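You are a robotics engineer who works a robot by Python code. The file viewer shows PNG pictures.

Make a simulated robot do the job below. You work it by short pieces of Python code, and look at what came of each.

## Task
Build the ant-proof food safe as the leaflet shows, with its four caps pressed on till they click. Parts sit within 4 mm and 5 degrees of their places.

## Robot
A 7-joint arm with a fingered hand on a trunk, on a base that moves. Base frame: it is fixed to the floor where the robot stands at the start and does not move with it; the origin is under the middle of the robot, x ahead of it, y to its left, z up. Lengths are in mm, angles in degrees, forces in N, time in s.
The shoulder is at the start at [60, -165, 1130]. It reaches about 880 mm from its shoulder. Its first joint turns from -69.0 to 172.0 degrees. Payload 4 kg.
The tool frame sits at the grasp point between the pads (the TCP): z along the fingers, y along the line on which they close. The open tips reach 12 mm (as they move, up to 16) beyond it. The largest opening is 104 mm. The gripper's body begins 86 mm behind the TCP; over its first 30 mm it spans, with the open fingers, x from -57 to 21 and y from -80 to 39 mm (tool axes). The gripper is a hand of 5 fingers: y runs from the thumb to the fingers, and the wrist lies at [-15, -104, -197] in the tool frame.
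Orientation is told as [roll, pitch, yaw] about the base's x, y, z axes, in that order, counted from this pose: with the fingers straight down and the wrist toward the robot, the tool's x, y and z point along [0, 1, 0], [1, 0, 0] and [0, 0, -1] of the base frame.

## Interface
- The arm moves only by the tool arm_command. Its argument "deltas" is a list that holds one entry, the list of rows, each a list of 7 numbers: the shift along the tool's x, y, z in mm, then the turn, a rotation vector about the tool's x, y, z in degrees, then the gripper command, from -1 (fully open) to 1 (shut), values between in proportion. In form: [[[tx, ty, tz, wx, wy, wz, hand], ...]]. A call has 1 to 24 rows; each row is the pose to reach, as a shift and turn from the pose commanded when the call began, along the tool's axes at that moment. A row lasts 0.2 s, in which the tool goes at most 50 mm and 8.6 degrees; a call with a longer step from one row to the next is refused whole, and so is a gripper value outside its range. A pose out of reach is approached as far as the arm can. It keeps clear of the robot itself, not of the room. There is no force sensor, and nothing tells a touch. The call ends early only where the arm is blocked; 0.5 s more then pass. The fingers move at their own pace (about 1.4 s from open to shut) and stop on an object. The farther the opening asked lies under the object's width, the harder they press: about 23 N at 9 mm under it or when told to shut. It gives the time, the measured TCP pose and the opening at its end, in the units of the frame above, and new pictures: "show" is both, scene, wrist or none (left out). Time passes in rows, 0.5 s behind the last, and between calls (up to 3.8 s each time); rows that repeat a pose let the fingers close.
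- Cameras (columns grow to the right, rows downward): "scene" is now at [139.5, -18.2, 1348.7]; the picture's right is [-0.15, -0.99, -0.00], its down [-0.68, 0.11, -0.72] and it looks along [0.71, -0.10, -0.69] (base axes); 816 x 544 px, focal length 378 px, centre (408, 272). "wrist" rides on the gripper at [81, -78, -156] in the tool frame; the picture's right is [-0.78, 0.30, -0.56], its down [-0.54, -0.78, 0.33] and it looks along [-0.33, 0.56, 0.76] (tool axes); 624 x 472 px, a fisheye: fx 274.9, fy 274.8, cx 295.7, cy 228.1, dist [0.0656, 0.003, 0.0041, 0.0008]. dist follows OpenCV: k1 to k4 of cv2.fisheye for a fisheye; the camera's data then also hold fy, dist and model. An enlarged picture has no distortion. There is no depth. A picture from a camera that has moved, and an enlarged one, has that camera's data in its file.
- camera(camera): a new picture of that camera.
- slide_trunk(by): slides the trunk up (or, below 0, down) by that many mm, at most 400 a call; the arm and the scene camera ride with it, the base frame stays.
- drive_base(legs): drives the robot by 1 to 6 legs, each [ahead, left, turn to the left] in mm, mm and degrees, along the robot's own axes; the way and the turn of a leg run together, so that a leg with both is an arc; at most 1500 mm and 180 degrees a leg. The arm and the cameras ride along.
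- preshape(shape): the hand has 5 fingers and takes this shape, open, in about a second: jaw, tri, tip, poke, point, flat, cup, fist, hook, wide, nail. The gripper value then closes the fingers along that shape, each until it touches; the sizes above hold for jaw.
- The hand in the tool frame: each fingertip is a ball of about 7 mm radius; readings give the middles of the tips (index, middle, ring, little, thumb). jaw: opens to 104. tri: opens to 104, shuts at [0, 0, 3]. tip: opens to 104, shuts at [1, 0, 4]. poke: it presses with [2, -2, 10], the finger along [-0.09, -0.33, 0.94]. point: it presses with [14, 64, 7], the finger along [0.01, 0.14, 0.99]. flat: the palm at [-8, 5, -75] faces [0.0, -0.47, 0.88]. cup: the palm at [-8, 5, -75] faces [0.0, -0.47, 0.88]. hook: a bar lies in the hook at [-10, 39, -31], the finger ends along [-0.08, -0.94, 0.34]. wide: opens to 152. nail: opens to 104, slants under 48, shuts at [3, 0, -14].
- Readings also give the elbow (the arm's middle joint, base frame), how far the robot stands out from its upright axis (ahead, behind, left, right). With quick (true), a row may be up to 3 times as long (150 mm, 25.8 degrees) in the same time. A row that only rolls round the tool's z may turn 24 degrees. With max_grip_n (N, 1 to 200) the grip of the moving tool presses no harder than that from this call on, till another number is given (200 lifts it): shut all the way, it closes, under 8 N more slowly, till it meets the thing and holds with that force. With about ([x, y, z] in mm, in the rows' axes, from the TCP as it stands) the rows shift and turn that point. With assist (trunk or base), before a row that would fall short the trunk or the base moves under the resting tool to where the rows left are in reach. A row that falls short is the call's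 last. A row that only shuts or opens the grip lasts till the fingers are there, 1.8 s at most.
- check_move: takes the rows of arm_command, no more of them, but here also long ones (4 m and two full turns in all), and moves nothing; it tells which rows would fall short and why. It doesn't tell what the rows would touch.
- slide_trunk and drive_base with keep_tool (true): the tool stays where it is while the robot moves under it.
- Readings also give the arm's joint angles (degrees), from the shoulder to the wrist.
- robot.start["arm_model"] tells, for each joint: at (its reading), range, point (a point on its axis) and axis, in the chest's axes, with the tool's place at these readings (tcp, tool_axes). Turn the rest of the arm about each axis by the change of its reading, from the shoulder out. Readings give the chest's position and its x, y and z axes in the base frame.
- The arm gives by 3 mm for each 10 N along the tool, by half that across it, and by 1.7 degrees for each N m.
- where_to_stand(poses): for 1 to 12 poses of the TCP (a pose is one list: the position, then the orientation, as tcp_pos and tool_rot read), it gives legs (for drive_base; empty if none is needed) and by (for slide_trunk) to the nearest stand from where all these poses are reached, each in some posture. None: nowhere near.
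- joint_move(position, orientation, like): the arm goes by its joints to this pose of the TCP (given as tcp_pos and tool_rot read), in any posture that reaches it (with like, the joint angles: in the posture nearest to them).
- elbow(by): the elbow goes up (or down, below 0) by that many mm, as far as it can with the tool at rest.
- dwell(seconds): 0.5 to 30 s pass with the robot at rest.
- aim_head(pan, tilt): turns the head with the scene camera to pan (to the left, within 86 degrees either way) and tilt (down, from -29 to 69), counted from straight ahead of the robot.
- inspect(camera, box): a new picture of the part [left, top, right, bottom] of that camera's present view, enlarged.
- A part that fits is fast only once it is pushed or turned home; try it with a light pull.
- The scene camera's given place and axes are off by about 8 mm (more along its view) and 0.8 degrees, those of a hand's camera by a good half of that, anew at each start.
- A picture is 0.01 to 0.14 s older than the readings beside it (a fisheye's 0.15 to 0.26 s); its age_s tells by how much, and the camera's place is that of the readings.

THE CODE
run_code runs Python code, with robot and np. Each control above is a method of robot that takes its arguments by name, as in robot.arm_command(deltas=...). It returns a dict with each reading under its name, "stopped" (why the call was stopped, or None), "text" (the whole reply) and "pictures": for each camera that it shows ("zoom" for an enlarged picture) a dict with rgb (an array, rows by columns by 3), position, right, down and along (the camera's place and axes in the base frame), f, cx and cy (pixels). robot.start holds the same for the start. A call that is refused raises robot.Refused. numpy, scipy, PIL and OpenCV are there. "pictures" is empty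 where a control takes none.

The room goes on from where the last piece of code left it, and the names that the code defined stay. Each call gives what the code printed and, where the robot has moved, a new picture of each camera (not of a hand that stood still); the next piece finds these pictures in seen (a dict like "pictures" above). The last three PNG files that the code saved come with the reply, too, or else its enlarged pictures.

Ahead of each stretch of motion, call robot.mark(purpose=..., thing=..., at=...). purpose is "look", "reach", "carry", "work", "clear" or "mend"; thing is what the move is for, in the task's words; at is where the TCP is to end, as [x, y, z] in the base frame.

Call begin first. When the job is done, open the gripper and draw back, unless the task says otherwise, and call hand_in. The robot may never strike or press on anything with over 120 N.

Request:
begin()

```text
The code runs in /workdir/runs/start0.
time: 0.0
tcp_pos: [367.3, -370.3, 1102.0]
tool_rot: [0.0, 0.1, 0.0]
finger_gap: 103.5
shape: jaw
fingertips: [[6.5, 57.5, 3.4], [-11.0, 59.6, 4.4], [-27.6, 59.3, 0.8], [-42.3, 56.4, -19.0], [-0.3, -58.6, 1.9]]
joint angles: [41.2, 125.5, -26.2, 124.8, 111.9, -55.3, 18.0]
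elbow: [-51.0, -446.3, 1284.3]
trunk travel left (down, up): [-625.0, 285.0]
robot x, y, heading: [-1.1, -0.4, 0.0]
stands out: [443.0, 240.0, 240.0, 526.0]
chest position: [0.1, -4.0, 1129.6]
chest axes: [[1.0, 0.0, -0.0004], [0.0, 1.0, 0.0036], [0.0004, -0.0036, 1.0]]
head pan, tilt: [-8.5, 43.7]
at 0 s; pictures: scene, wrist
```

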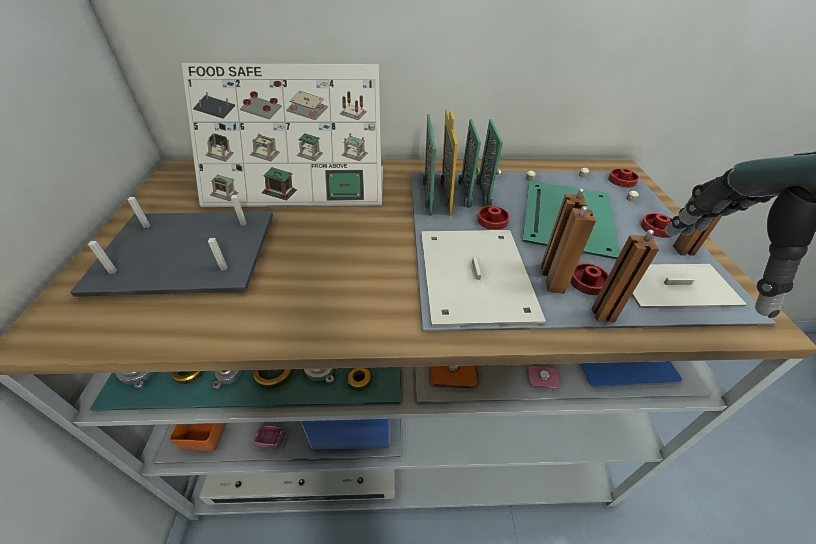

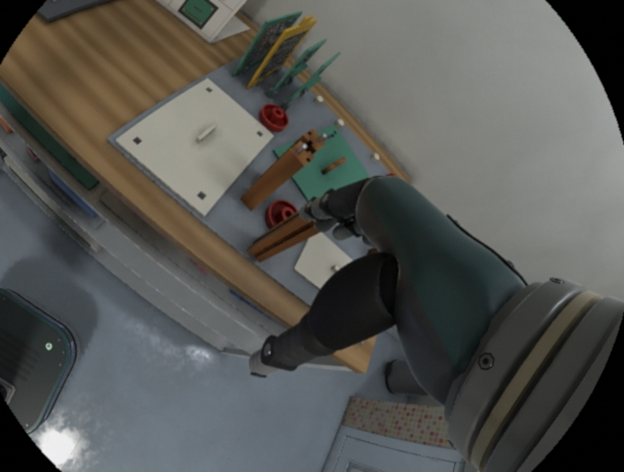

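```python
from PIL import Image
import json
print({k:(v if k!='pictures' else None) for k,v in robot.start.items()})
r=robot.inspect(camera='scene',box=[175,55,395,210])
z=r['pictures']['zoom']; print({k:(v if k!='rgb' else v.shape) for k,v in z.items()})
Image.fromarray(z['rgb']).save('leaflet.png')
```

```text
{'stopped': None, 'text': 'time: 0.0\ntcp_pos: [367.3, -370.3, 1102.0]\ntool_rot: [0.0, 0.1, 0.0]\nfinger_gap: 103.5\nshape: jaw\nfingertips: [[6.5, 57.5, 3.4], [-11.0, 59.6, 4.4], [-27.6, 59.3, 0.8], [-42.3, 56.4, -19.0], [-0.3, -58.6, 1.9]]\njoint angles: [41.2, 125.5, -26.2, 124.8, 111.9, -55.3, 18.0]\nelbow: [-51.0, -446.3, 1284.3]\ntrunk travel left (down, up): [-625.0, 285.0]\nrobot x, y, heading: [-1.1, -0.4, 0.0]\nstands out: [443.0, 240.0, 240.0, 526.0]\nchest position: [0.1, -4.0, 1129.6]\nchest axes: [[1.0, 0.0, -0.0004], [0.0, 1.0, 0.0036], [0.0004, -0.0036, 1.0]]\nhead pan, tilt: [-8.5, 43.7]', 'time': 0.0, 'tcp_pos': [367.3, -370.3, 1102.0], 'tool_rot': [0.0, 0.1, 0.0], 'finger_gap': 103.5, 'shape': 'jaw', 'fingertips': [[6.5, 57.5, 3.4], [-11.0, 59.6, 4.4], [-27.6, 59.3, 0.8], [-42.3, 56.4, -19.0], [-0.3, -58.6, 1.9]], 'joint angles': [41.2, 125.5, -26.2, 124.8, 111.9, -55.3, 18.0], 'elbow': [-51.0, -446.3, 1284.3], 'trunk travel left (down, up)': [-625.0, 285.0], 'robot x, y, heading': [-1.1, -0.4, 0.0], 'stands out': [443.0, 240.0, 240.0, 526.0], 'chest position': [0.1, -4.0, 1129.6], 'chest axes': [[1.0, 0.0, -0.0004], [0.0, 1.0, 0.0036], [0.0004, -0.0036, 1.0]], 'head pan, tilt': [-8.5, 43.7], 'pictures': None, 'arm_model': {'at': [41.22, 125.48, -26.17, 124.79, 111.94, -55.27, 18.02], 'range': [[-66.0, 170.0], [-23.0, 147.0], [-147.0, 147.0], [2.0, 144.0], [-164.0, 164.0], [-115.0, 115.0], [-172.0, 172.0]], 'point': [[59.5, -90.9, 0.3], [59.5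, -160.9, 0.5], [20.5, -243.8, 45.3], [-52.3, -442.3, 156.4], [50.8, -432.5, 168.7], [261.2, -377.1, 171.8], [294.4, -377.4, 127.9]], 'axis': [[0.0, -1.0, 0.0036], [-0.7519, -0.0024, -0.6593], [-0.3826, -0.8128, 0.4394], [-0.1502, 0.5239, 0.8384], [0.967, 0.2545, 0.0142], [0.2471, -0.9497, 0.1922], [0.6022, -0.0049, -0.7983]], 'slides': [False, False, False, False, False, False, False], 'tcp': [365.8, -363.4, -25.5], 'tool_axes': [[-0.0001, 1.0, -0.0062], [1.0, 0.0001, 0.0005], [0.0005, -0.0062, -1.0]]}}
{'position': array([ 139.5,  -18.2, 1348.7]), 'right': array([-0.1485, -0.9889, -0.0035]), 'down': array([-0.6832,  0.1052, -0.7226]), 'along': array([ 0.715 , -0.1049, -0.6912]), 'f': 1326.4, 'cx': 839.7, 'cy': 761.6, 'age_s': 0.024, 'rgb': (544, 816, 3)}
at 0 s; pictures: leaflet.png
```

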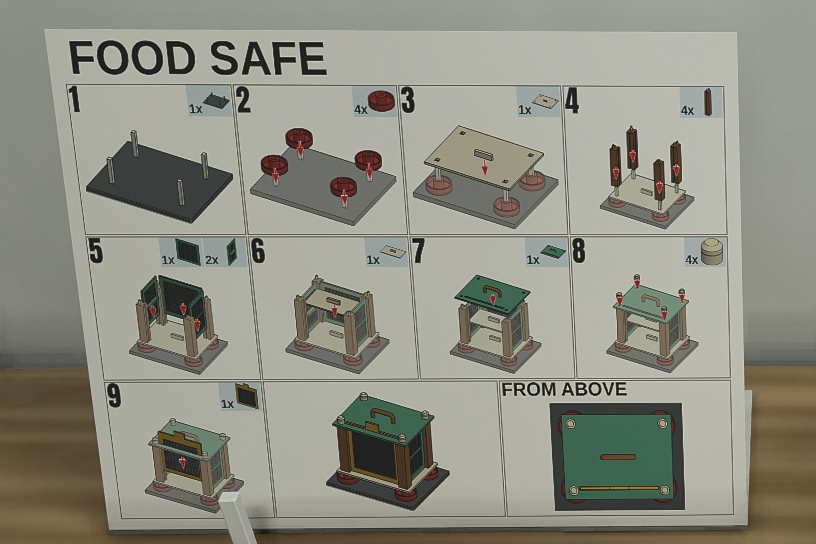

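```python
def zoom(box,name=None,cam='scene'):
    r=robot.inspect(camera=cam,box=[int(b) for b in box]); z=r['pictures']['zoom']
    if name: Image.fromarray(z['rgb']).save(name)
    return z
zoom([186,76,288,126],'a.png');zoom([282,76,382,126],'b.png');zoom([190,118,292,168],'c.png')
```

```text
at 0 s; pictures: a.png, b.png, c.png
```

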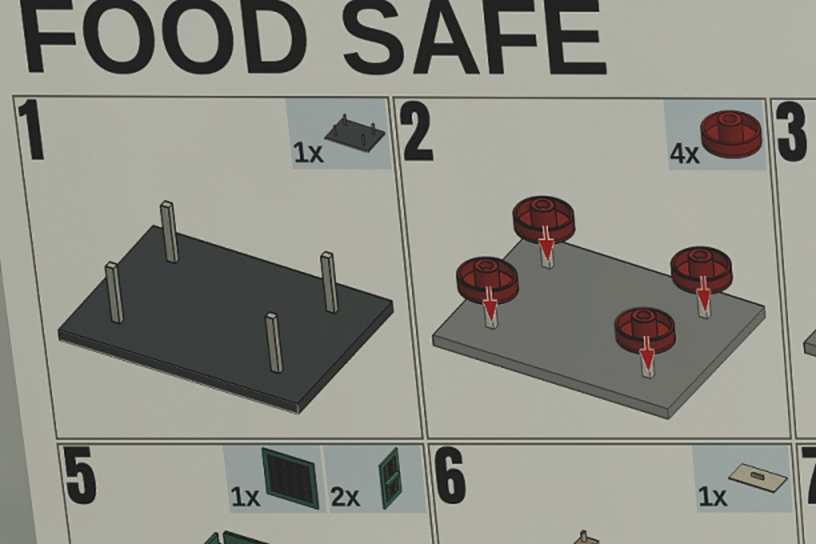

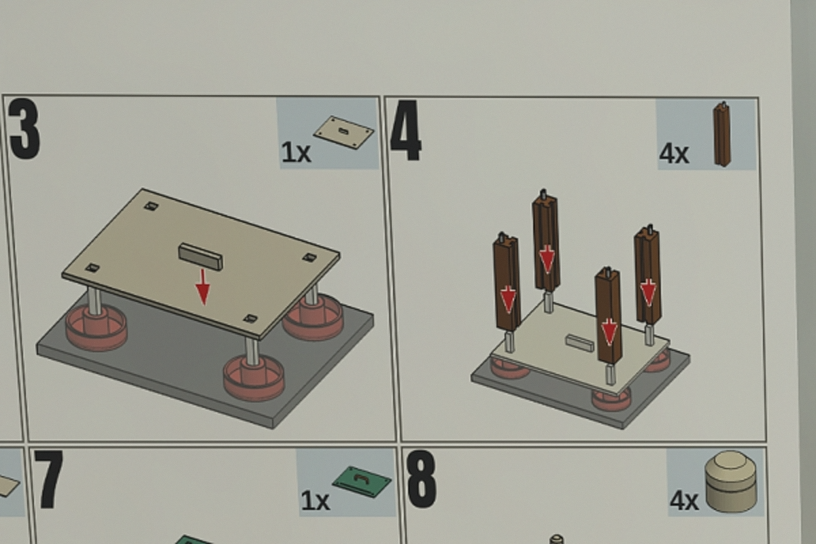

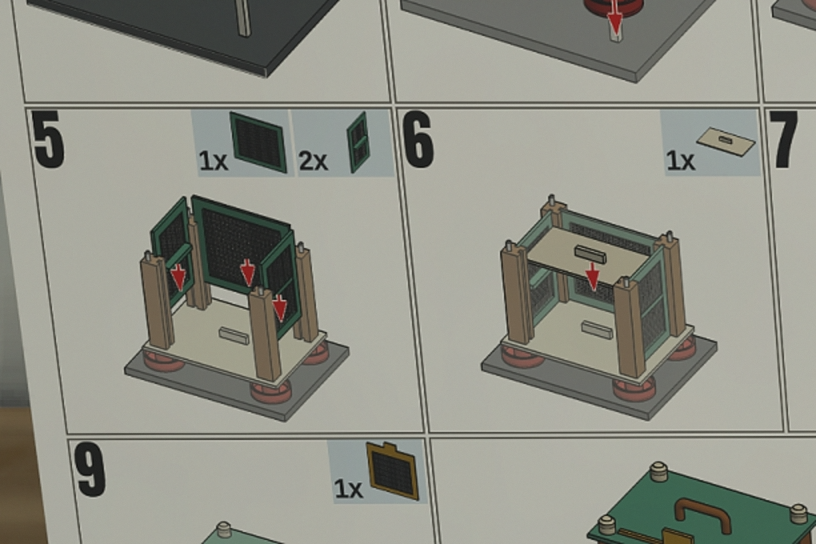

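```python
zoom([282,118,382,168],'a.png');zoom([195,158,305,208],'b.png');zoom([300,158,385,208],'c.png')
```

```text
at 0 s; pictures: a.png, b.png, c.png
```

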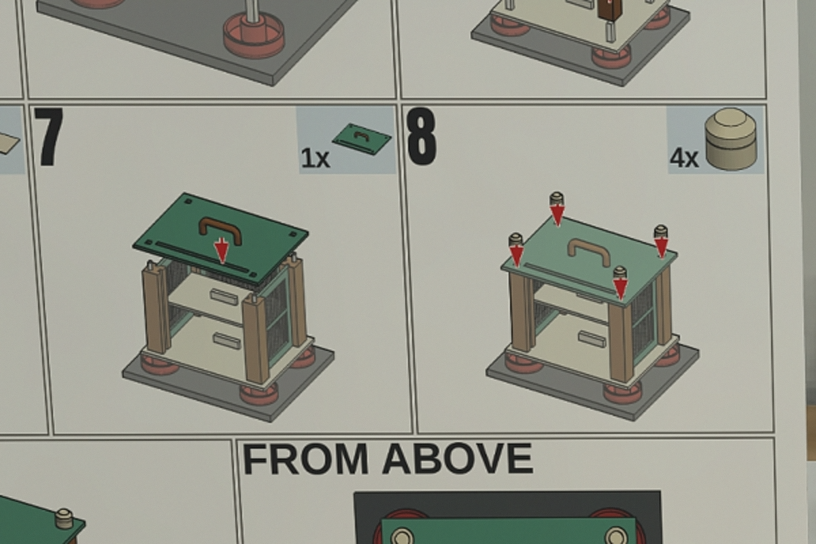

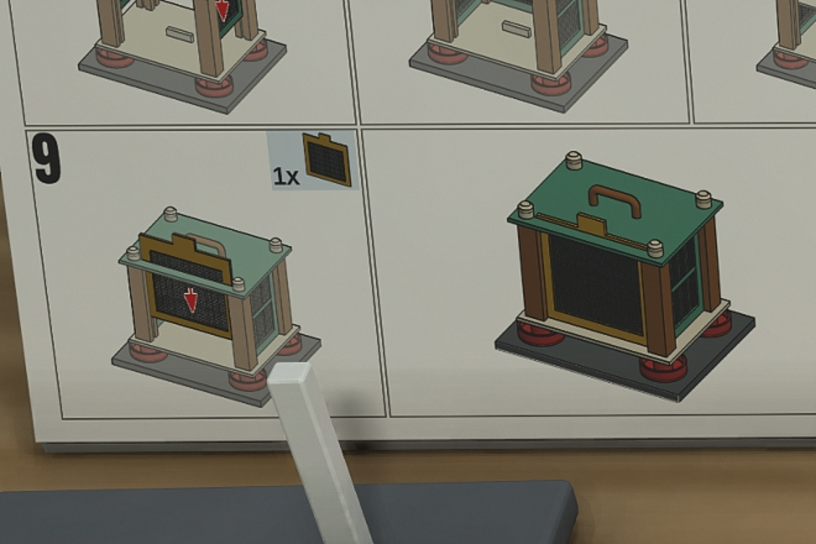

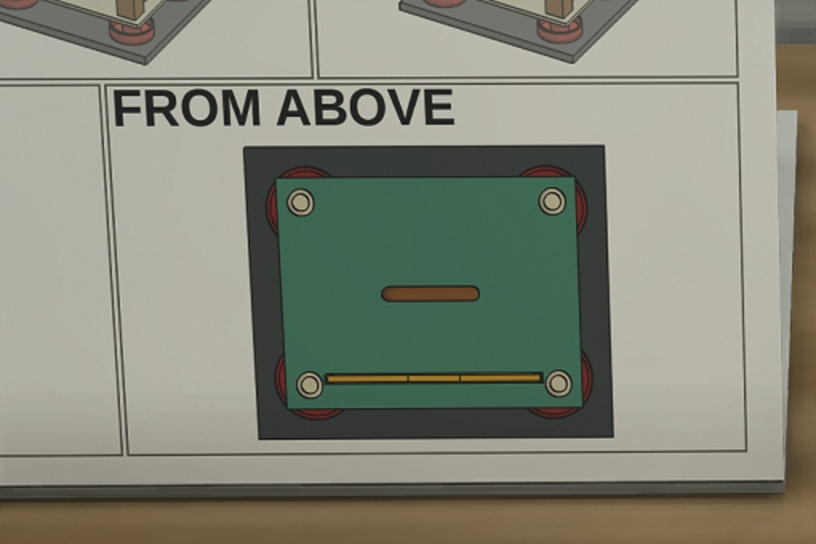

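```python
zoom([405,95,600,240],'a.png');zoom([510,160,750,330],'b.png');zoom([60,180,290,310],'c.png')
```

```text
at 0 s; pictures: a.png, b.png, c.png
```

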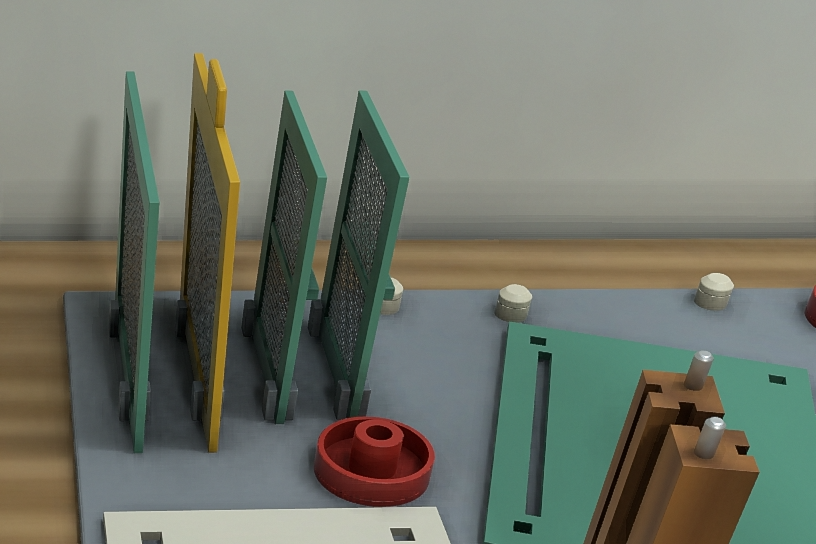

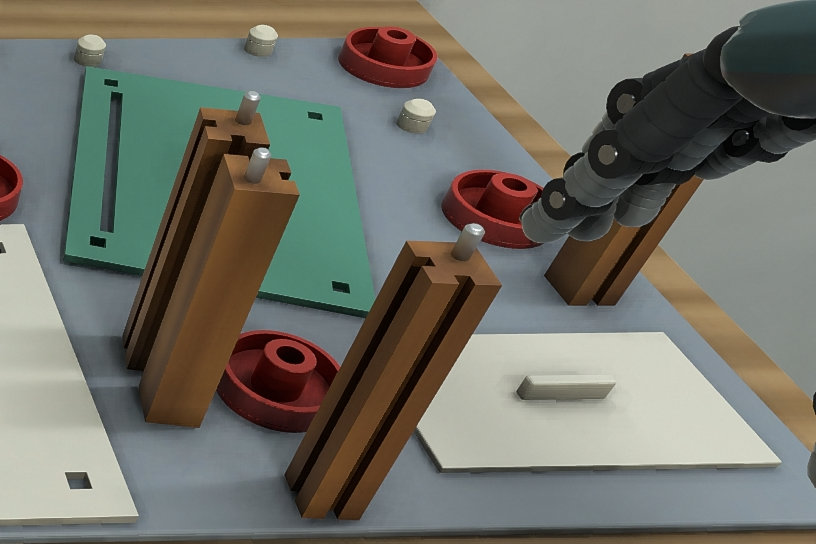

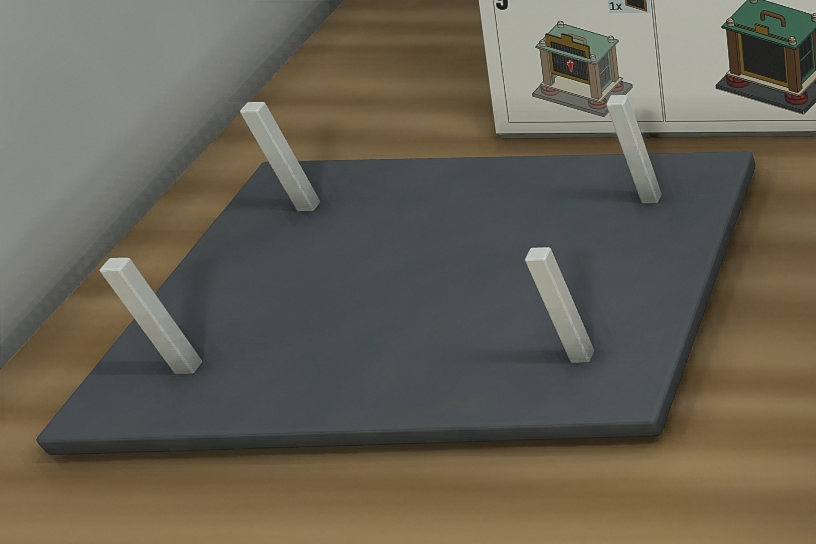

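```python
import cv2
from scipy.spatial.transform import Rotation as Rot
from scipy.optimize import least_squares
np.set_printoptions(precision=2,suppress=True,linewidth=150)
def ray(p,u,v):
    x=(u-p['cx'])/p['f']; y=(v-p['cy'])/p.get('fy',p['f'])
    if p.get('dist') is not None:
        rd=np.hypot(x,y); k=p['dist']; th=rd
        for _ in range(20):
            th=rd/(1+k[0]*th**2+k[1]*th**4+k[2]*th**6+k[3]*th**8)
        s=np.sin(th)/max(rd,1e-9); d=np.array([x*s,y*s,np.cos(th)])
    else: d=np.array([x,y,1.]); d/=np.linalg.norm(d)
    D=d[0]*np.array(p['right'])+d[1]*np.array(p['down'])+d[2]*np.array(p['along'])
    return np.array(p['position'],float),D/np.linalg.norm(D)
def onz(p,u,v,z):
    o,d=ray(p,u,v); return o+d*(z-o[2])/d[2]
def proj(p,X):
    X=np.asarray(X,float)-p['position']; c=np.stack([X@p['right'],X@p['down'],X@p['along']],-1)
    if p.get('dist') is not None:
        r=np.hypot(c[...,0],c[...,1]); th=np.arctan2(r,c[...,2]); k=p['dist']
        td=th*(1+k[0]*th**2+k[1]*th**4+k[2]*th**6+k[3]*th**8)
        return np.stack([p['cx']+p['f']*td*c[...,0]/r,p['cy']+p.get('fy',p['f'])*td*c[...,1]/r],-1)
    return np.stack([p['cx']+p['f']*c[...,0]/c[...,2],p['cy']+p['f']*c[...,1]/c[...,2]],-1)
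def tri(rays):
    A=np.zeros((3,3));b=np.zeros(3)
    for o,d in rays:
        M=np.eye(3)-np.outer(d,d);A+=M;b+=M@o
    X=np.linalg.solve(A,b)
    return X,[np.linalg.norm(np.cross(X-o,d)) for o,d in rays]
S0=robot.start['pictures']['scene'];W0=robot.start['pictures']['wrist']
print({k:v for k,v in W0.items() if k!='rgb'})
print({k:v for k,v in S0.items() if k!='rgb'})
zw0=zoom([95,60,295,230],'a.png','wrist')
zs0=zoom([410,215,570,335],'b.png')
print({k:v for k,v in zw0.items() if k!='rgb'})
```

```text
{'position': array([ 288.8, -290.3, 1257.2]), 'right': array([ 0.3 , -0.78,  0.56]), 'down': array([-0.78, -0.53, -0.33]), 'along': array([ 0.56, -0.33, -0.76]), 'f': 274.9, 'cx': 295.7, 'cy': 228.1, 'fy': 274.8, 'dist': array([0.07, 0.  , 0.  , 0.  ]), 'model': 'fisheye', 'age_s': 0.207}
{'position': array([ 139.5,  -18.2, 1348.7]), 'right': array([-0.15, -0.99, -0.  ]), 'down': array([-0.68,  0.11, -0.72]), 'along': array([ 0.71, -0.1 , -0.69]), 'f': 377.9, 'cx': 408.0, 'cy': 272.0, 'age_s': 0.024}
{'position': array([ 288.8, -290.3, 1257.2]), 'right': array([ 0.3 , -0.78,  0.56]), 'down': array([-0.78, -0.53, -0.33]), 'along': array([ 0.56, -0.33, -0.76]), 'f': 647.2, 'cx': 625.6, 'cy': 571.4, 'age_s': 0.207}
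at 0 s; pictures: a.png, b.png
```

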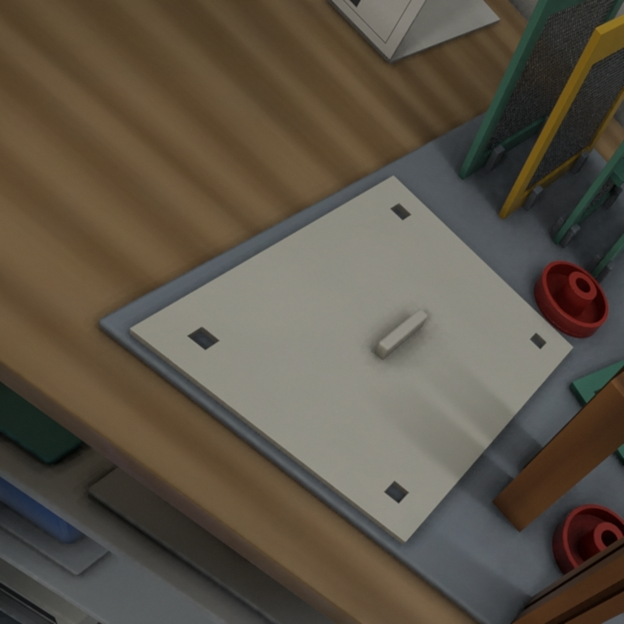

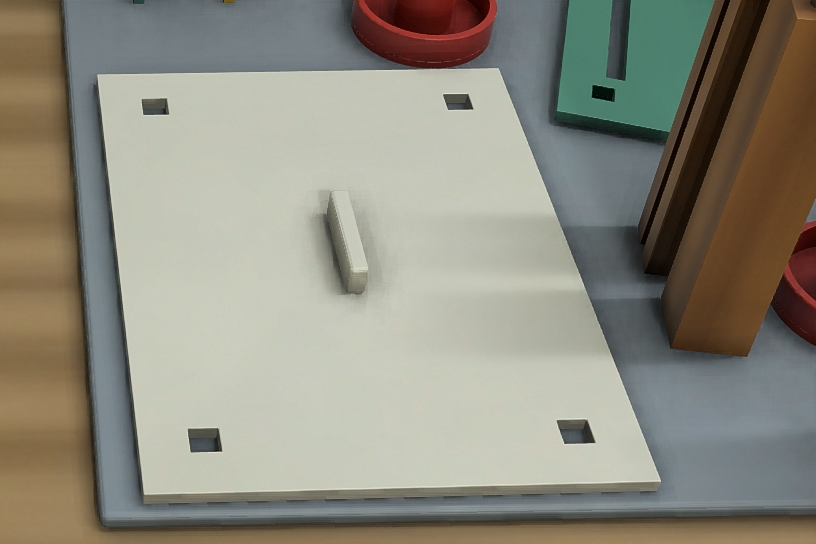

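```python
np.set_printoptions(precision=3,suppress=True,linewidth=150)
pairs=[((97,74),(393,176)),((499,68),(573,347)),((660,482),(405,541)),((143,495),(130,328)),((155,106),(401,212)),((458,101),(538,341)),((576,431),(397,492)),((205,440),(203,339))]
for a,b in pairs:
    print(tri([ray(zs0,*a),ray(zw0,*b)]))
print(W0['dist'],W0['right'])
```

```text
(array([ 786.916, -142.716,  845.169]), [np.float64(2.840904687579615), np.float64(2.8409046875795942)])
(array([ 775.015, -341.795,  834.289]), [np.float64(2.7017672815319034), np.float64(2.701767281531895)])
(array([ 507.869, -309.227,  841.23 ]), [np.float64(0.36837273285132205), np.float64(0.36837273285120153)])
(array([ 525.295, -113.633,  851.114]), [np.float64(1.047632709653252), np.float64(1.0476327096532756)])
(array([ 759.563, -165.622,  844.195]), [np.float64(2.728691118109517), np.float64(2.7286911181093094)])
(array([ 750.406, -312.275,  835.931]), [np.float64(2.2382695985238588), np.float64(2.2382695985238565)])
(array([ 536.483, -286.997,  841.924]), [np.float64(0.02991679765532438), np.float64(0.02991679765544443)])
(array([ 547.86 , -142.158,  850.265]), [np.float64(0.7014398708621639), np.float64(0.7014398708623483)])
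[0.066 0.003 0.004 0.001] [ 0.296 -0.777  0.556]
at 0 s; pictures: none, as the robot has not moved
```

```python
Z=838
for n,(u,v) in dict(pinFL=(112,271),pinFR=(223,268),pinBL=(146,226),pinBR=(243,224),bFL=(72,292),bFR=(246,288),bBR=(272,212),bBL=(135,215),
 tFL=(0,365),tFR=(812,351),tBR=(632,160),tBL=(160,162),leafL=(200,206),leafR=(382,205),cup1=(493,220),cup2=(589,282),cup3=(657,228),cup4=(623,180),
 post1=(556,287),post2=(549,270),post3=(606,317),post4=(686,250),shelf=(680,284),floor=(477,274),roof=(570,217),cap1=(497,175),cap2=(531,178),cap3=(584,175),cap4=(633,198),
 pan1=(430,214),door=(450,214),pan2=(469,206),pan3=(487,205)).items():
    print(n,onz(S0,u,v,Z))
```

```text
pinFL [759.235 479.748 838.   ]
pinFR [734.906 264.999 838.   ]
pinBL [905.462 464.525 838.   ]
pinBR [879.74  249.596 838.   ]
bFL [709.646 530.181 838.   ]
bFR [671.073 211.153 838.   ]
bBR [918.067 189.81  838.   ]
bBL [954.718 504.788 838.   ]
tFL [556.91  565.338 838.   ]
tFR [ 389.067 -706.441  838.   ]
tBR [1023.642 -788.063  838.   ]
tBL [1218.726  529.727  838.   ]
leafL [970.353 363.667 838.   ]
leafR [907.435 -68.571 838.   ]
cup1 [ 807.966 -312.789  838.   ]
cup2 [ 588.369 -431.181  838.   ]
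cup3 [ 723.387 -662.462  838.   ]
cup4 [ 926.212 -702.521  838.   ]
post1 [ 585.39  -363.751  838.   ]
post2 [ 631.31  -370.019  838.   ]
post3 [ 503.861 -418.396  838.   ]
post4 [ 645.359 -675.279  838.   ]
shelf [ 557.387 -597.789  838.   ]
floor [ 641.836 -227.354  838.   ]
roof [ 792.094 -491.18   838.   ]
cap1 [1001.906 -385.992  838.   ]
cap2 [ 973.01  -469.461  838.   ]
cap3 [ 966.123 -614.575  838.   ]
cap4 [ 843.252 -679.302  838.   ]
pan1 [ 853.172 -175.339  838.   ]
door [ 846.032 -221.318  838.   ]
pan2 [ 871.241 -273.657  838.   ]
pan3 [ 868.737 -317.365  838.   ]
at 0 s; pictures: none, as the robot has not moved
```

```python
import time
t=time.time()
za=zoom([520,170,656,261],'a.png');zb=zoom([560,220,696,311],'b.png');zc=zoom([440,160,576,251],'c.png')
print(time.time()-t)
```

```text
5.242877244949341
at 0 s; pictures: a.png, b.png, c.png
```

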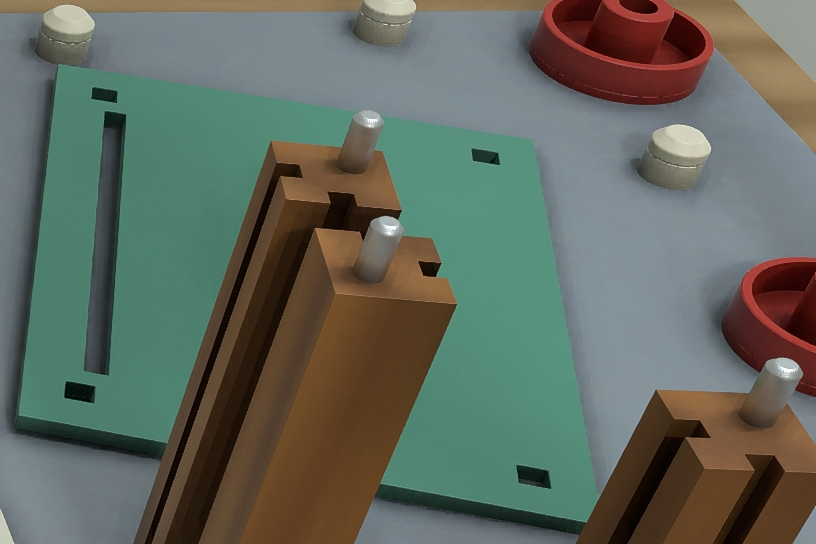

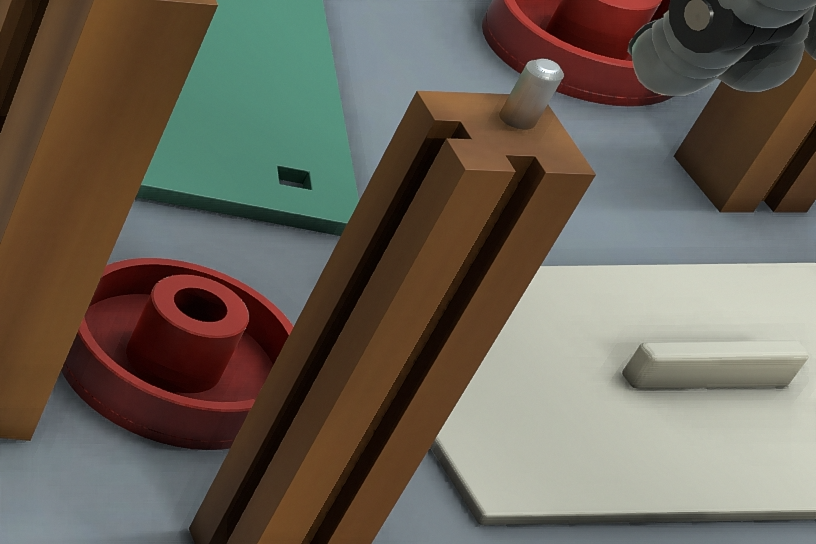

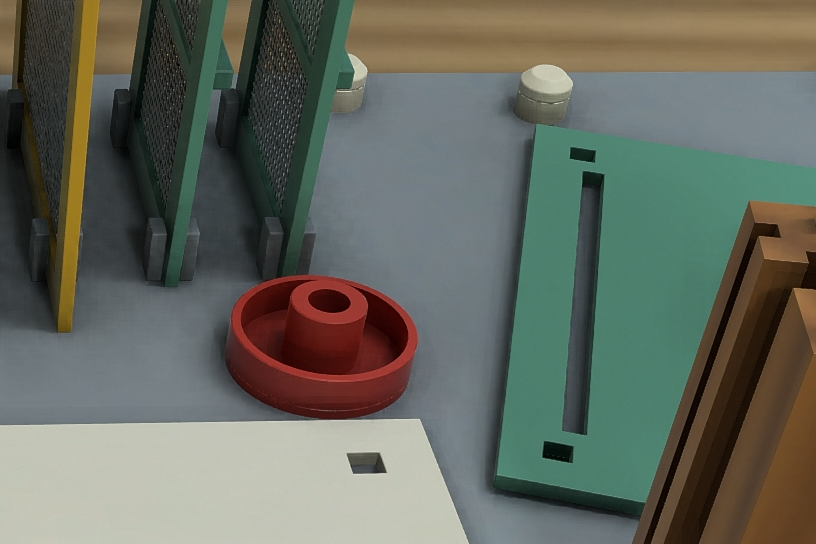

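```python
AM=robot.start['arm_model']
R0=np.array([[0,1,0],[1,0,0],[0,0,-1]],float).T
def Rtool(rpy): return Rot.from_euler('xyz',rpy,degrees=True).as_matrix()@R0
def rpy_of(R): return Rot.from_matrix(R@R0.T).as_euler('xyz',degrees=True)
def Rz(a): return Rot.from_euler('z',a,degrees=True).as_matrix()
_P=np.array(AM['point']);_A=np.array(AM['axis']);_A/=np.linalg.norm(_A,axis=1)[:,None];_q0=np.array(AM['at']);_rng=np.array(AM['range'])
_TA=np.array(AM['tool_axes']).T
def rod(a,t):
    K=np.array([[0,-a[2],a[1]],[a[2],0,-a[0]],[-a[1],a[0],0]]);return np.eye(3)+np.sin(t)*K+(1-np.cos(t))*K@K
def fk(q,full=False):
    R=np.eye(3);t=np.zeros(3);pts=[];ax=[]
    for i in range(7):
        pts.append(R@_P[i]+t);ax.append(R@_A[i])
        Ri=rod(_A[i],np.radians(q[i]-_q0[i]));ti=_P[i]-Ri@_P[i]
        t=R@ti+t;R=R@Ri
    p=R@np.array(AM['tcp'])+t
    return (p,R@_TA,np.array(pts),np.array(ax)) if full else (p,R@_TA)
def ik(p,R,q=None,it=150,margin=3):
    q=np.array(_q0 if q is None else q,float)
    mid=_rng.mean(1);half=(_rng[:,1]-_rng[:,0])/2
    for k in range(it):
        pp,RR,pts,ax=fk(q,True)
        e=np.r_[p-pp,200*Rot.from_matrix(R@RR.T).as_rotvec()]
        J=np.r_[np.cross(ax,pp-pts).T,200*ax.T]
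        Jp=J.T@np.linalg.inv(J@J.T+25*np.eye(6))
        g=-((q-mid)/half)**5*0.1*(k<it-20)
        dq=Jp@e+(np.eye(7)-Jp@J)@g
        dq=np.degrees(dq);m=np.abs(dq).max()
        if m>10:dq*=10/m
        q=np.clip(q+dq,_rng[:,0]+margin,_rng[:,1]-margin)
    pp,RR=fk(q)
    return q,np.linalg.norm(p-pp),np.degrees(Rot.from_matrix(R@RR.T).magnitude())
for rel in [(450,-165,-200),(500,0,-200),(500,100,-200),(450,-400,-200)]:
    print(rel)
    for sgn in (1,-1):
        q=None
        for yaw in range(0,211*sgn,30*sgn):
            q,e,a=ik(np.array(rel,float),Rtool([0,0,yaw]),q,it=80)
            print('  ',yaw,q.round(0),round(e),round(a),fk(q,True)[2][3].round(0))
zoom([0,270,120,450],'a.png','wrist')
```

```text
(450, -165, -200)
   0 [-40. 128.  31. 136.  56. -52.  91.] 0 0 [ 210. -424.  156.]
   30 [-34. 122.  23. 130.  74. -30.  43.] 0 0 [ 180. -444.  146.]
   60 [-42. 117.  31. 120. 119. -33. -27.] 0 0 [ 184. -457.  113.]
   90 [-53. 121.  42. 108. 140. -51. -70.] 0 0 [ 218. -445.  101.]
   120 [-60. 129.  47.  98. 147. -70. -97.] 0 0 [ 262. -414.  103.]
   150 [ -63.  138.   49.   91.  145.  -85. -120.] 0 0 [ 301. -375.  110.]
   180 [ -63.  144.   50.   90.  138.  -95. -141.] 11 2 [ 318. -348.  119.]
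   210 [ -63.  144.   54.   95.  124. -102. -159.] 27 5 [ 318. -347.  120.]
   0 [-40. 128.  31. 136.  56. -52.  91.] 0 0 [ 210. -424.  156.]
   -30 [-48. 137.  41. 134.  64. -73. 121.] 0 0 [ 259. -384.  163.]
   -60 [-55. 144.  49. 126.  80. -88. 143.] 0 0 [ 299. -348.  155.]
   -90 [ -63.  144.   58.  115.   93. -102.  163.] 12 2 [ 318. -347.  121.]
   -120 [-60. 144.  50. 105. 113. -98. 169.] 27 10 [ 311. -348.  134.]
   -150 [-49. 144.  29.  98. 140. -83. 169.] 39 23 [ 284. -352.  170.]
   -180 [-45. 144.  14.  97. 161. -74. 169.] 49 31 [ 270. -356.  184.]
   -210 [-45. 144.   9.  98. 161. -70. 169.] 81 43 [ 268. -358.  184.]
(500, 0, -200)
   0 [-63. 144.  63. 120.  62. -68. 100.] 55 8 [ 318. -346.  123.]
   30 [-63. 144.  58. 119.  66. -44.  67.] 3 1 [ 318. -347.  122.]
   60 [-60. 144.  51. 111. 104. -27.   6.] 1 0 [ 311. -348.  133.]
   90 [-63. 144.  54.  99. 142. -40. -56.] 21 3 [ 318. -347.  120.]
   120 [-63. 144.  56.  87. 153. -61. -89.] 76 10 [ 318. -347.  121.]
   150 [ -63.  144.   58.   79.  151.  -80. -111.] 127 17 [ 318. -347.  121.]
   180 [ -63.  144.   61.   77.  143.  -94. -131.] 161 23 [ 318. -346.  122.]
   210 [ -63.  144.   63.   81.  131. -101. -151.] 179 27 [ 318. -346.  123.]
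   0 [-63. 144.  63. 120.  62. -68. 100.] 55 8 [ 318. -346.  123.]
   -30 [-63. 144.  67. 116.  71. -87. 126.] 111 16 [ 318. -345.  124.]
   -60 [-63. 144.  68. 108.  85. -99. 150.] 151 23 [ 318. -345.  124.]
   -90 [ -63.  144.   67.   98.  101. -103.  169.] 172 26 [ 318. -345.  124.]
   -120 [-63. 144.  59.  90. 119. -97. 169.] 159 22 [ 318. -346.  122.]
   -150 [-56. 144.  39.  88. 146. -81. 169.] 148 34 [ 303. -350.  145.]
   -180 [-51. 144.  26.  91. 161. -69. 169.] 155 41 [ 287. -353.  165.]
   -210 [-49. 144.  22.  94. 161. -61. 169.] 164 55 [ 282. -354.  171.]
(500, 100, -200)
   0 [-63. 144.  69. 116.  64. -74. 108.] 170 22 [ 318. -345.  125.]
   30 [-63. 144.  66. 114.  64. -51.  76.] 123 15 [ 318. -346.  124.]
   60 [-63. 144.  63. 107.  89. -32.  26.] 102 12 [ 318. -346.  123.]
   90 [-63. 144.  61.  97. 134. -36. -41.] 119 14 [ 318. -346.  122.]
   120 [-63. 144.  62.  86. 151. -56. -80.] 162 20 [ 318. -346.  122.]
   150 [ -63.  144.   63.   78.  152.  -75. -104.] 206 26 [ 318. -346.  123.]
   180 [ -63.  144.   65.   76.  146.  -89. -124.] 239 33 [ 318. -346.  124.]
   210 [ -63.  144.   67.   78.  135.  -98. -143.] 259 37 [ 318. -345.  124.]
   0 [-63. 144.  69. 116.  64. -74. 108.] 170 22 [ 318. -345.  125.]
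   -30 [-63. 144.  71. 112.  74. -91. 135.] 216 30 [ 317. -345.  125.]
   -60 [ -63.  144.   71.  104.   90. -100.  158.] 247 36 [ 317. -345.  126.]
   -90 [ -63.  144.   69.   95.  106. -101.  169.] 253 32 [ 318. -345.  125.]
   -120 [-63. 144.  59.  88. 124. -92. 169.] 234 30 [ 318. -346.  122.]
   -150 [-55. 144.  40.  88. 150. -74. 169.] 221 42 [ 299. -350.  152.]
   -180 [-49. 144.  30.  92. 161. -62. 169.] 226 48 [ 284. -352.  171.]
   -210 [-46. 144.  25.  98. 161. -51. 169.] 229 64 [ 274. -353.  182.]
(450, -400, -200)
   0 [ 25. 104. -35. 116.  81. -41.  27.] 0 0 [  44. -493.   74.]
   30 [ 37.  98. -43. 105. 111. -48. -27.] 0 0 [  51. -499.   38.]
   60 [ 39.  87. -38.  92. 120. -72. -61.] 0 0 [  90. -500.  -11.]
   90 [ 55.  76. -46.  80. 118. -96. -85.] 0 0 [ 147. -487.  -43.]
   120 [  80.   70.  -77.   72.  120. -109. -112.] 0 0 [ 195. -473.  -17.]
   150 [ 102.   63. -110.   71.  121. -112. -140.] 3 1 [ 230. -454.   32.]
   180 [ 112.   57. -126.   76.  115. -112. -166.] 3 1 [ 246. -439.   66.]
   210 [ 111.   60. -121.   88.   98. -112. -169.] 11 18 [ 237. -445.   60.]
   0 [ 25. 104. -35. 116.  81. -41.  27.] 0 0 [  44. -493.   74.]
   -30 [ 22.  96. -26. 122.  58. -66.  69.] 0 0 [  66. -500.   35.]
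   -60 [ 45.  80. -42. 121.  49. -99.  92.] 0 0 [ 120. -494.  -37.]
   -90 [  90.   74.  -90.  113.   60. -112.  123.] 0 0 [ 174. -482.    1.]
   -120 [ 112.   64. -120.  101.   81. -112.  152.] 1 0 [ 216. -459.   55.]
   -150 [ 118.   57. -131.   88.  102. -111.  169.] 3 4 [ 241. -437.   81.]
   -180 [ 126.   50. -144.   78.  126. -103.  169.] 53 24 [ 254. -413.  121.]
   -210 [ 134.   52. -144.   79.  140.  -98.  169.] 137 55 [ 227. -421.  142.]
at 0 s; pictures: a.png
```

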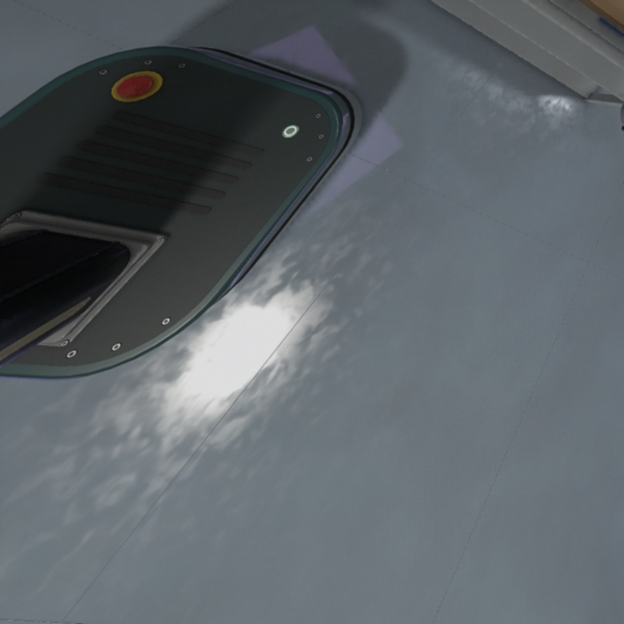

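```python
def ik2(p,R,q,w=0.02,margin=4):
    lo=_rng[:,0]+margin;hi=_rng[:,1]-margin;mid=_rng.mean(1);half=(hi-lo)/2
    q=np.clip(np.array(q,float),lo+1e-3,hi-1e-3)
    def f(q):
        pp,RR=fk(q)
        return np.r_[pp-p,200*Rot.from_matrix(RR@R.T).as_rotvec(),2*((q-mid)/half)**3]
    def J(q):
        pp,RR,pts,ax=fk(q,True)
        return np.r_[np.r_[np.cross(ax,pp-pts).T,200*ax.T]*np.pi/180,np.diag(6*((q-mid)/half)**2/half)]
    s=least_squares(f,q,J,bounds=(lo,hi),max_nfev=60)
    pp,RR,pts,ax=fk(s.x,True)
    return s.x,np.linalg.norm(pp-p),np.degrees(Rot.from_matrix(RR@R.T).magnitude()),pts[3]
seeds=[_q0,[110,40,-110,100,80,-70,60],[130,30,-120,80,100,-60,0],[60,40,-60,90,90,-80,0]]
for rel in [(500,-165,-200),(600,-165,-200),(550,0,-200),(600,100,-200),(600,100,-50),(700,-300,-200)]:
    print(rel)
    for yaw in (-90,-45,0,45,90,135,180):
        out=[]
        for sd in seeds[:3]:
            q,e,a,el=ik2(np.array(rel,float),Rtool([0,0,yaw]),sd)
            out.append(f"{q.round(0).astype(int)} e{e:.0f}/{a:.0f}")
        print('  ',yaw,*out)
for uv in [(20,290),(60,310),(77,335),(75,360),(60,390),(45,415)]:
    print(onz(W0,*uv,200),onz(W0,*uv,300))
```

```text
(500, -165, -200)
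   -90 [-62 143  56 110  90 -96 155] e18/6 [ 116   30 -125  104   93  -99  156] e0/0 [ 116   30 -125  104   93  -99  156] e0/0
   -45 [-56 142  48 121  71 -80 125] e0/0 [ 107   46 -110  121   63  -95  119] e0/0 [ 107   46 -110  121   63  -95  119] e0/0
   0 [-47 130  37 126  60 -50  85] e0/0 [ 83  63 -82 126  55 -76  66] e0/0 [ 83  63 -82 126  55 -76  66] e0/0
   45 [ 64  66 -59 115  83 -63   1] e0/0 [ 68  66 -64 115  84 -61   2] e0/0 [ 68  66 -64 115  84 -61   2] e0/0
   90 [ 72  58 -67  97 112 -77 -55] e0/0 [ 72  58 -67  97 112 -77 -55] e0/0 [ 72  58 -67  97 112 -77 -55] e0/0
   135 [ 89  46 -89  81 126 -97 -98] e0/0 [ 89  46 -89  81 126 -97 -98] e0/0 [ 89  46 -89  81 126 -97 -98] e0/0
   180 [ 100   34 -108   76  125 -109 -139] e0/0 [ 100   34 -108   76  125 -109 -139] e0/0 [ 100   34 -108   76  125 -109 -139] e0/0
(600, -165, -200)
   -90 [-62 143  54  98  87 -86 143] e44/14 [ 108   23 -120   79   88 -100  140] e0/0 [ 108   23 -120   79   88 -100  140] e0/0
   -45 [-62 143  52 103  71 -73 112] e12/4 [ 100   39 -105   99   61  -90  106] e0/0 [ 100   39 -105   99   61  -90  106] e0/0
   0 [-56 138  43 104  71 -44  71] e0/0 [ 82  52 -81 104  57 -72  55] e0/0 [ 84  52 -83 104  57 -71  56] e0/0
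   45 [ 70  52 -62  93  84 -65  -9] e0/0 [ 74  53 -68  93  86 -63  -9] e0/0 [ 73  53 -66  93  86 -63  -9] e0/0
   90 [ 78  43 -70  69 112 -83 -66] e0/0 [ 78  43 -70  69 112 -83 -66] e0/0 [ 78  43 -70  69 112 -83 -66] e0/0
   135 [  89   27  -89   43  123 -107 -114] e0/0 [  89   27  -89   43  123 -107 -114] e0/0 [  89   27  -89   43  123 -107 -114] e0/0
   180 [ 103   10 -143   35  149 -111 -167] e1/1 [ 103   10 -143   35  149 -111 -167] e1/1 [ 103   10 -143   35  149 -111 -167] e1/1
(550, 0, -200)
   -90 [-62 143  63 112  92 -80 157] e94/28 [ 110    2 -121   76  103 -101  154] e0/0 [ 110    2 -121   76  103 -101  154] e0/0
   -45 [-62 143  61 117  71 -70 125] e68/19 [ 108   15 -113   98   76  -92  127] e0/0 [ 108   15 -113   98   76  -92  127] e0/0
   0 [-62 143  57 117  61 -52  92] e36/9 [ 94  32 -95 110  55 -79  83] e0/0 [ 94  32 -95 110  55 -79  83] e0/0
   45 [-62 143  53 108  87 -29  30] e15/3 [ 79  39 -76 105  71 -64  21] e0/0 [ 79  39 -77 105  71 -63  21] e0/0
   90 [ 77  34 -71  86 102 -72 -42] e0/0 [ 77  34 -71  86 102 -72 -42] e0/0 [ 77  34 -71  86 102 -72 -42] e0/0
   135 [ 86  21 -83  63 121 -94 -90] e0/0 [ 86  21 -83  63 121 -94 -90] e0/0 [ 86  21 -83  63 121 -94 -90] e0/0
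   180 [  96    6 -106   48  130 -111 -137] e0/0 [  96    6 -106   48  130 -111 -137] e0/0 [  96    6 -106   48  130 -111 -137] e0/0
(600, 100, -200)
   -90 [-62 143  63 111  91 -67 157] e155/42 [  97  -19 -111   36   90 -111  139] e0/0 [  97  -19 -111   36   90 -111  139] e0/0
   -45 [-62 143  61 115  70 -57 125] e133/32 [ 101   -3 -107   71   74  -94  118] e0/0 [ 101   -3 -107   71   74  -94  118] e0/0
   0 [-62 143  58 114  59 -40  94] e109/20 [ 93  13 -94  89  57 -78  80] e0/0 [ 93  13 -94  89  57 -78  80] e0/0
   45 [-62 143  55 109  76 -20  42] e96/14 [ 81  21 -78  86  69 -63  22] e0/0 [ 81  21 -78  86  69 -63  22] e0/0
   90 [ 80  14 -72  65  99 -72 -44] e0/0 [ 80  14 -72  65  99 -72 -44] e0/0 [ 80  14 -72  65  99 -72 -44] e0/0
   135 [  87   -7  -76   23  112 -102 -102] e0/0 [  87   -7  -76   23  112 -102 -102] e0/0 [  87   -7  -76   23  112 -102 -102] e0/0
   180 [  96  -19 -140   14  160 -111 -150] e18/6 [  96  -19 -140   14  160 -111 -150] e18/6 [  96  -19 -140   14  160 -111 -150] e18/6
(600, 100, -50)
   -90 [-62 143  80 106  94 -83 152] e137/42 [ 119  -19 -126   38  115 -111  131] e8/3 [ 119  -19 -126   38  115 -111  131] e8/3
   -45 [-62 143  79 110  77 -72 116] e110/32 [ 119   -4 -107   65   89  -98  107] e0/0 [ 119   -4 -107   65   89  -98  107] e0/0
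   0 [-62 143  77 109  73 -55  80] e80/20 [112  12 -95  83  76 -81  73] e0/0 [112  12 -95  83  76 -81  73] e0/0
   45 [-62 143  74 102  95 -37  26] e63/14 [100  19 -79  81  86 -70  19] e0/0 [100  19 -79  81  86 -70  19] e0/0
   90 [-62 143  71  95 137 -40 -45] e75/19 [ 96  12 -72  59 109 -82 -41] e0/0 [ 96  12 -72  59 109 -82 -41] e0/0
   135 [-62 143  71  92 150 -56 -91] e104/30 [ 105  -12 -103   10  146 -111 -102] e5/2 [ 105  -12 -103   10  146 -111 -102] e5/2
   180 [ -62  143   75   93  141  -72 -128] e133/41 [ 114  -12 -130   28  160 -111 -143] e28/12 [ 114  -12 -130   28  160 -111 -143] e28/12
(700, -300, -200)
   -90 [  94   24 -103   44   66  -98  108] e0/0 [  94   24 -103   44   66  -98  108] e0/0 [  94   24 -103   44   66  -98  108] e0/0
   -45 [ 88  42 -87  71  53 -81  77] e0/0 [ 88  42 -87  71  53 -81  77] e0/0 [ 88  42 -87  71  53 -81  77] e0/0
   0 [ 77  49 -69  72  65 -64  23] e0/0 [ 78  50 -71  72  66 -63  23] e0/0 [ 81  50 -75  72  68 -61  24] e0/0
   45 [ 76  42 -58  48  93 -73 -45] e0/0 [ 76  42 -58  48  93 -73 -45] e0/0 [ 77  42 -58  48  93 -73 -45] e0/0
   90 [  87   23  -43    7   79  -98 -104] e17/5 [  90   24  -85    7  120  -95 -104] e17/5 [  90   24  -94    7  130  -95 -105] e17/5
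   135 [  90   19  -78    7   99 -109 -143] e43/13 [  92   19 -100    7  120 -108 -144] e43/13 [  92   19  -97    7  117 -108 -144] e43/13
   180 [  93   22  -98   28   98 -111 -168] e50/17 [  93   22  -98   28   98 -111 -168] e50/17 [  93   22  -98   28   98 -111 -168] e50/17
[222.024  87.671 200.   ] [228.34   51.919 300.   ]
[240.87  -65.815 200.   ] [245.404 -87.049 300.   ]
[ 199.223 -157.03   200.   ] [ 207.696 -169.636  300.   ]
[ 123.504 -189.815  200.   ] [ 139.139 -199.32   300.   ]
[  11.767 -189.611  200.   ] [  37.971 -199.135  300.   ]
[ -85.897 -180.278  200.   ] [ -50.454 -190.685  300.   ]
at 0 s; pictures: none, as the robot has not moved
```

```python
from PIL import ImageDraw
import pickle
def mosaic(box,cam='scene',k=6):
    """stitch enlarged scene pictures to one pinhole picture"""
    l,t,r,b=box; tw,th=816//k,544//k
    zs=[]
    nx=int(np.ceil((r-l)/(tw-2)));ny=int(np.ceil((b-t)/(th-2)))
    for j in range(ny):
        for i in range(nx):
            x=min(l+i*(tw-2),816-tw);y=min(t+j*(th-2),544-th)
            zs.append(zoom([x,y,x+tw,y+th],None,cam))
    f=zs[0]['f']
    x0=min(-z['cx']*f/z['f'] for z in zs);y0=min(-z['cy']*f/z['f'] for z in zs)
    x1=max((816-z['cx'])*f/z['f'] for z in zs);y1=max((544-z['cy'])*f/z['f'] for z in zs)
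    Wd,H=int(x1-x0),int(y1-y0);out=np.zeros((H,Wd,3),np.uint8)
    for z in zs:
        s=f/z['f'];M=np.array([[s,0,-z['cx']*s-x0],[0,s,-z['cy']*s-y0]])
        w=cv2.warpAffine(z['rgb'],M,(Wd,H),flags=cv2.INTER_CUBIC,borderMode=cv2.BORDER_REPLICATE)
        m=cv2.warpAffine(np.ones(z['rgb'].shape[:2],np.uint8),M,(Wd,H),flags=cv2.INTER_NEAREST)>0
        out[m]=w[m]
    p=dict(zs[0]);p.update(rgb=out,cx=-x0,cy=-y0);return p
def crop(p,u,v,w=800,h=540,s=1.0):
    """picture dict centred on u,v, scaled by s"""
    M=np.array([[s,0,w/2-u*s],[0,s,h/2-v*s]],float)
    src=p['rgb'] if s>=0.7 else cv2.GaussianBlur(p['rgb'],(0,0),0.4/s)
    q=dict(p);q['rgb']=cv2.warpAffine(src,M,(w,h),flags=cv2.INTER_CUBIC)
    q['f']=p['f']*s;q['cx']=p['cx']*s+M[0,2];q['cy']=p['cy']*s+M[1,2]
    if 'fy' in p:q['fy']=p['fy']*s
    return q
def save(p,name,gamma=1.0):
    a=p['rgb']
    if gamma!=1:a=(255*(a/255.)**gamma).astype(np.uint8)
    Image.fromarray(a).save(name)
t=time.time()
M0=mosaic([60,55,760,335])
print(time.time()-t,M0['rgb'].shape,M0['f'],M0['cx'],M0['cy'])
save(crop(M0,M0['rgb'].shape[1]/2,M0['rgb'].shape[0]/2,1500,640,0.3),'a.png')
Z0=[zoom(b,None,'wrist') for b in ([100,70,200,170],[180,70,280,170],[150,130,250,230],[260,100,360,200],[150,0,250,100],[230,0,330,100],[270,200,370,300])]
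```

```text
42.67765212059021 (2128, 4536, 3) 2267.6 2088.0 1304.0
at 0 s; pictures: a.png
```

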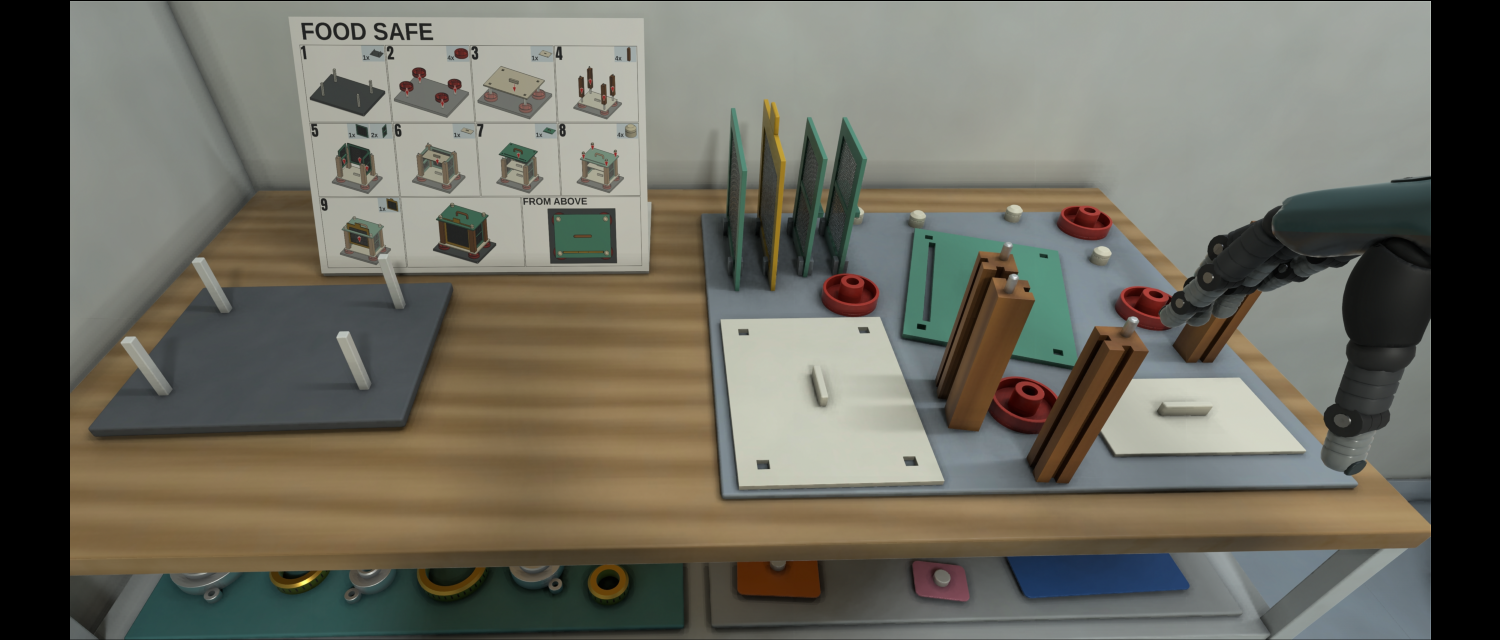

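```python
def overlay(p,pts=(),lines=(),name='a.png',gamma=1.0,r=3,labels=None):
    a=p['rgb']
    if gamma!=1:a=(255*(a/255.)**gamma).astype(np.uint8)
    a=np.ascontiguousarray(a.copy())
    for L in lines:
        col=(0,255,255)
        if isinstance(L,tuple):L,col=L
        uv=proj(p,np.array(L,float))
        cv2.polylines(a,[np.clip(uv*16,-1e7,1e7).round().astype(np.int32)],False,col,1,cv2.LINE_AA,4)
    for i,X in enumerate(pts):
        u,v=proj(p,np.array(X,float));cv2.circle(a,(int(u*16),int(v*16)),r*16,(255,0,255),1,cv2.LINE_AA,4)
        if labels:cv2.putText(a,str(labels[i]),(int(u)+5,int(v)-5),0,0.45,(255,255,0),1,cv2.LINE_AA)
    Image.fromarray(a).save(name)
def ball(p,c,r=7):
    d=c-p['position'];d/=np.linalg.norm(d);a=np.cross(d,[0.3,0.2,1]);a/=np.linalg.norm(a);b=np.cross(d,a)
    t=np.linspace(0,2*np.pi,33);return c+r*(np.outer(np.cos(t),a)+np.outer(np.sin(t),b))
def circ(c,r,R=np.eye(3)):
    t=np.linspace(0,2*np.pi,65);return np.array(c)+r*(np.outer(np.cos(t),R[:,0])+np.outer(np.sin(t),R[:,1]))
st=robot.start
def tips(st): return np.array(st['tcp_pos'])+np.array(st['fingertips'])@Rtool(st['tool_rot']).T
zh0=zoom([600,130,816,330])
overlay(zh0,lines=[ball(zh0,c) for c in tips(st)],name='a.png',gamma=0.6)
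zh1=zoom([230,170,440,390],None,'wrist')
overlay(zh1,lines=[ball(zh1,c) for c in tips(st)],name='b.png',gamma=0.6)
```

```text
at 0 s; pictures: a.png, b.png
```

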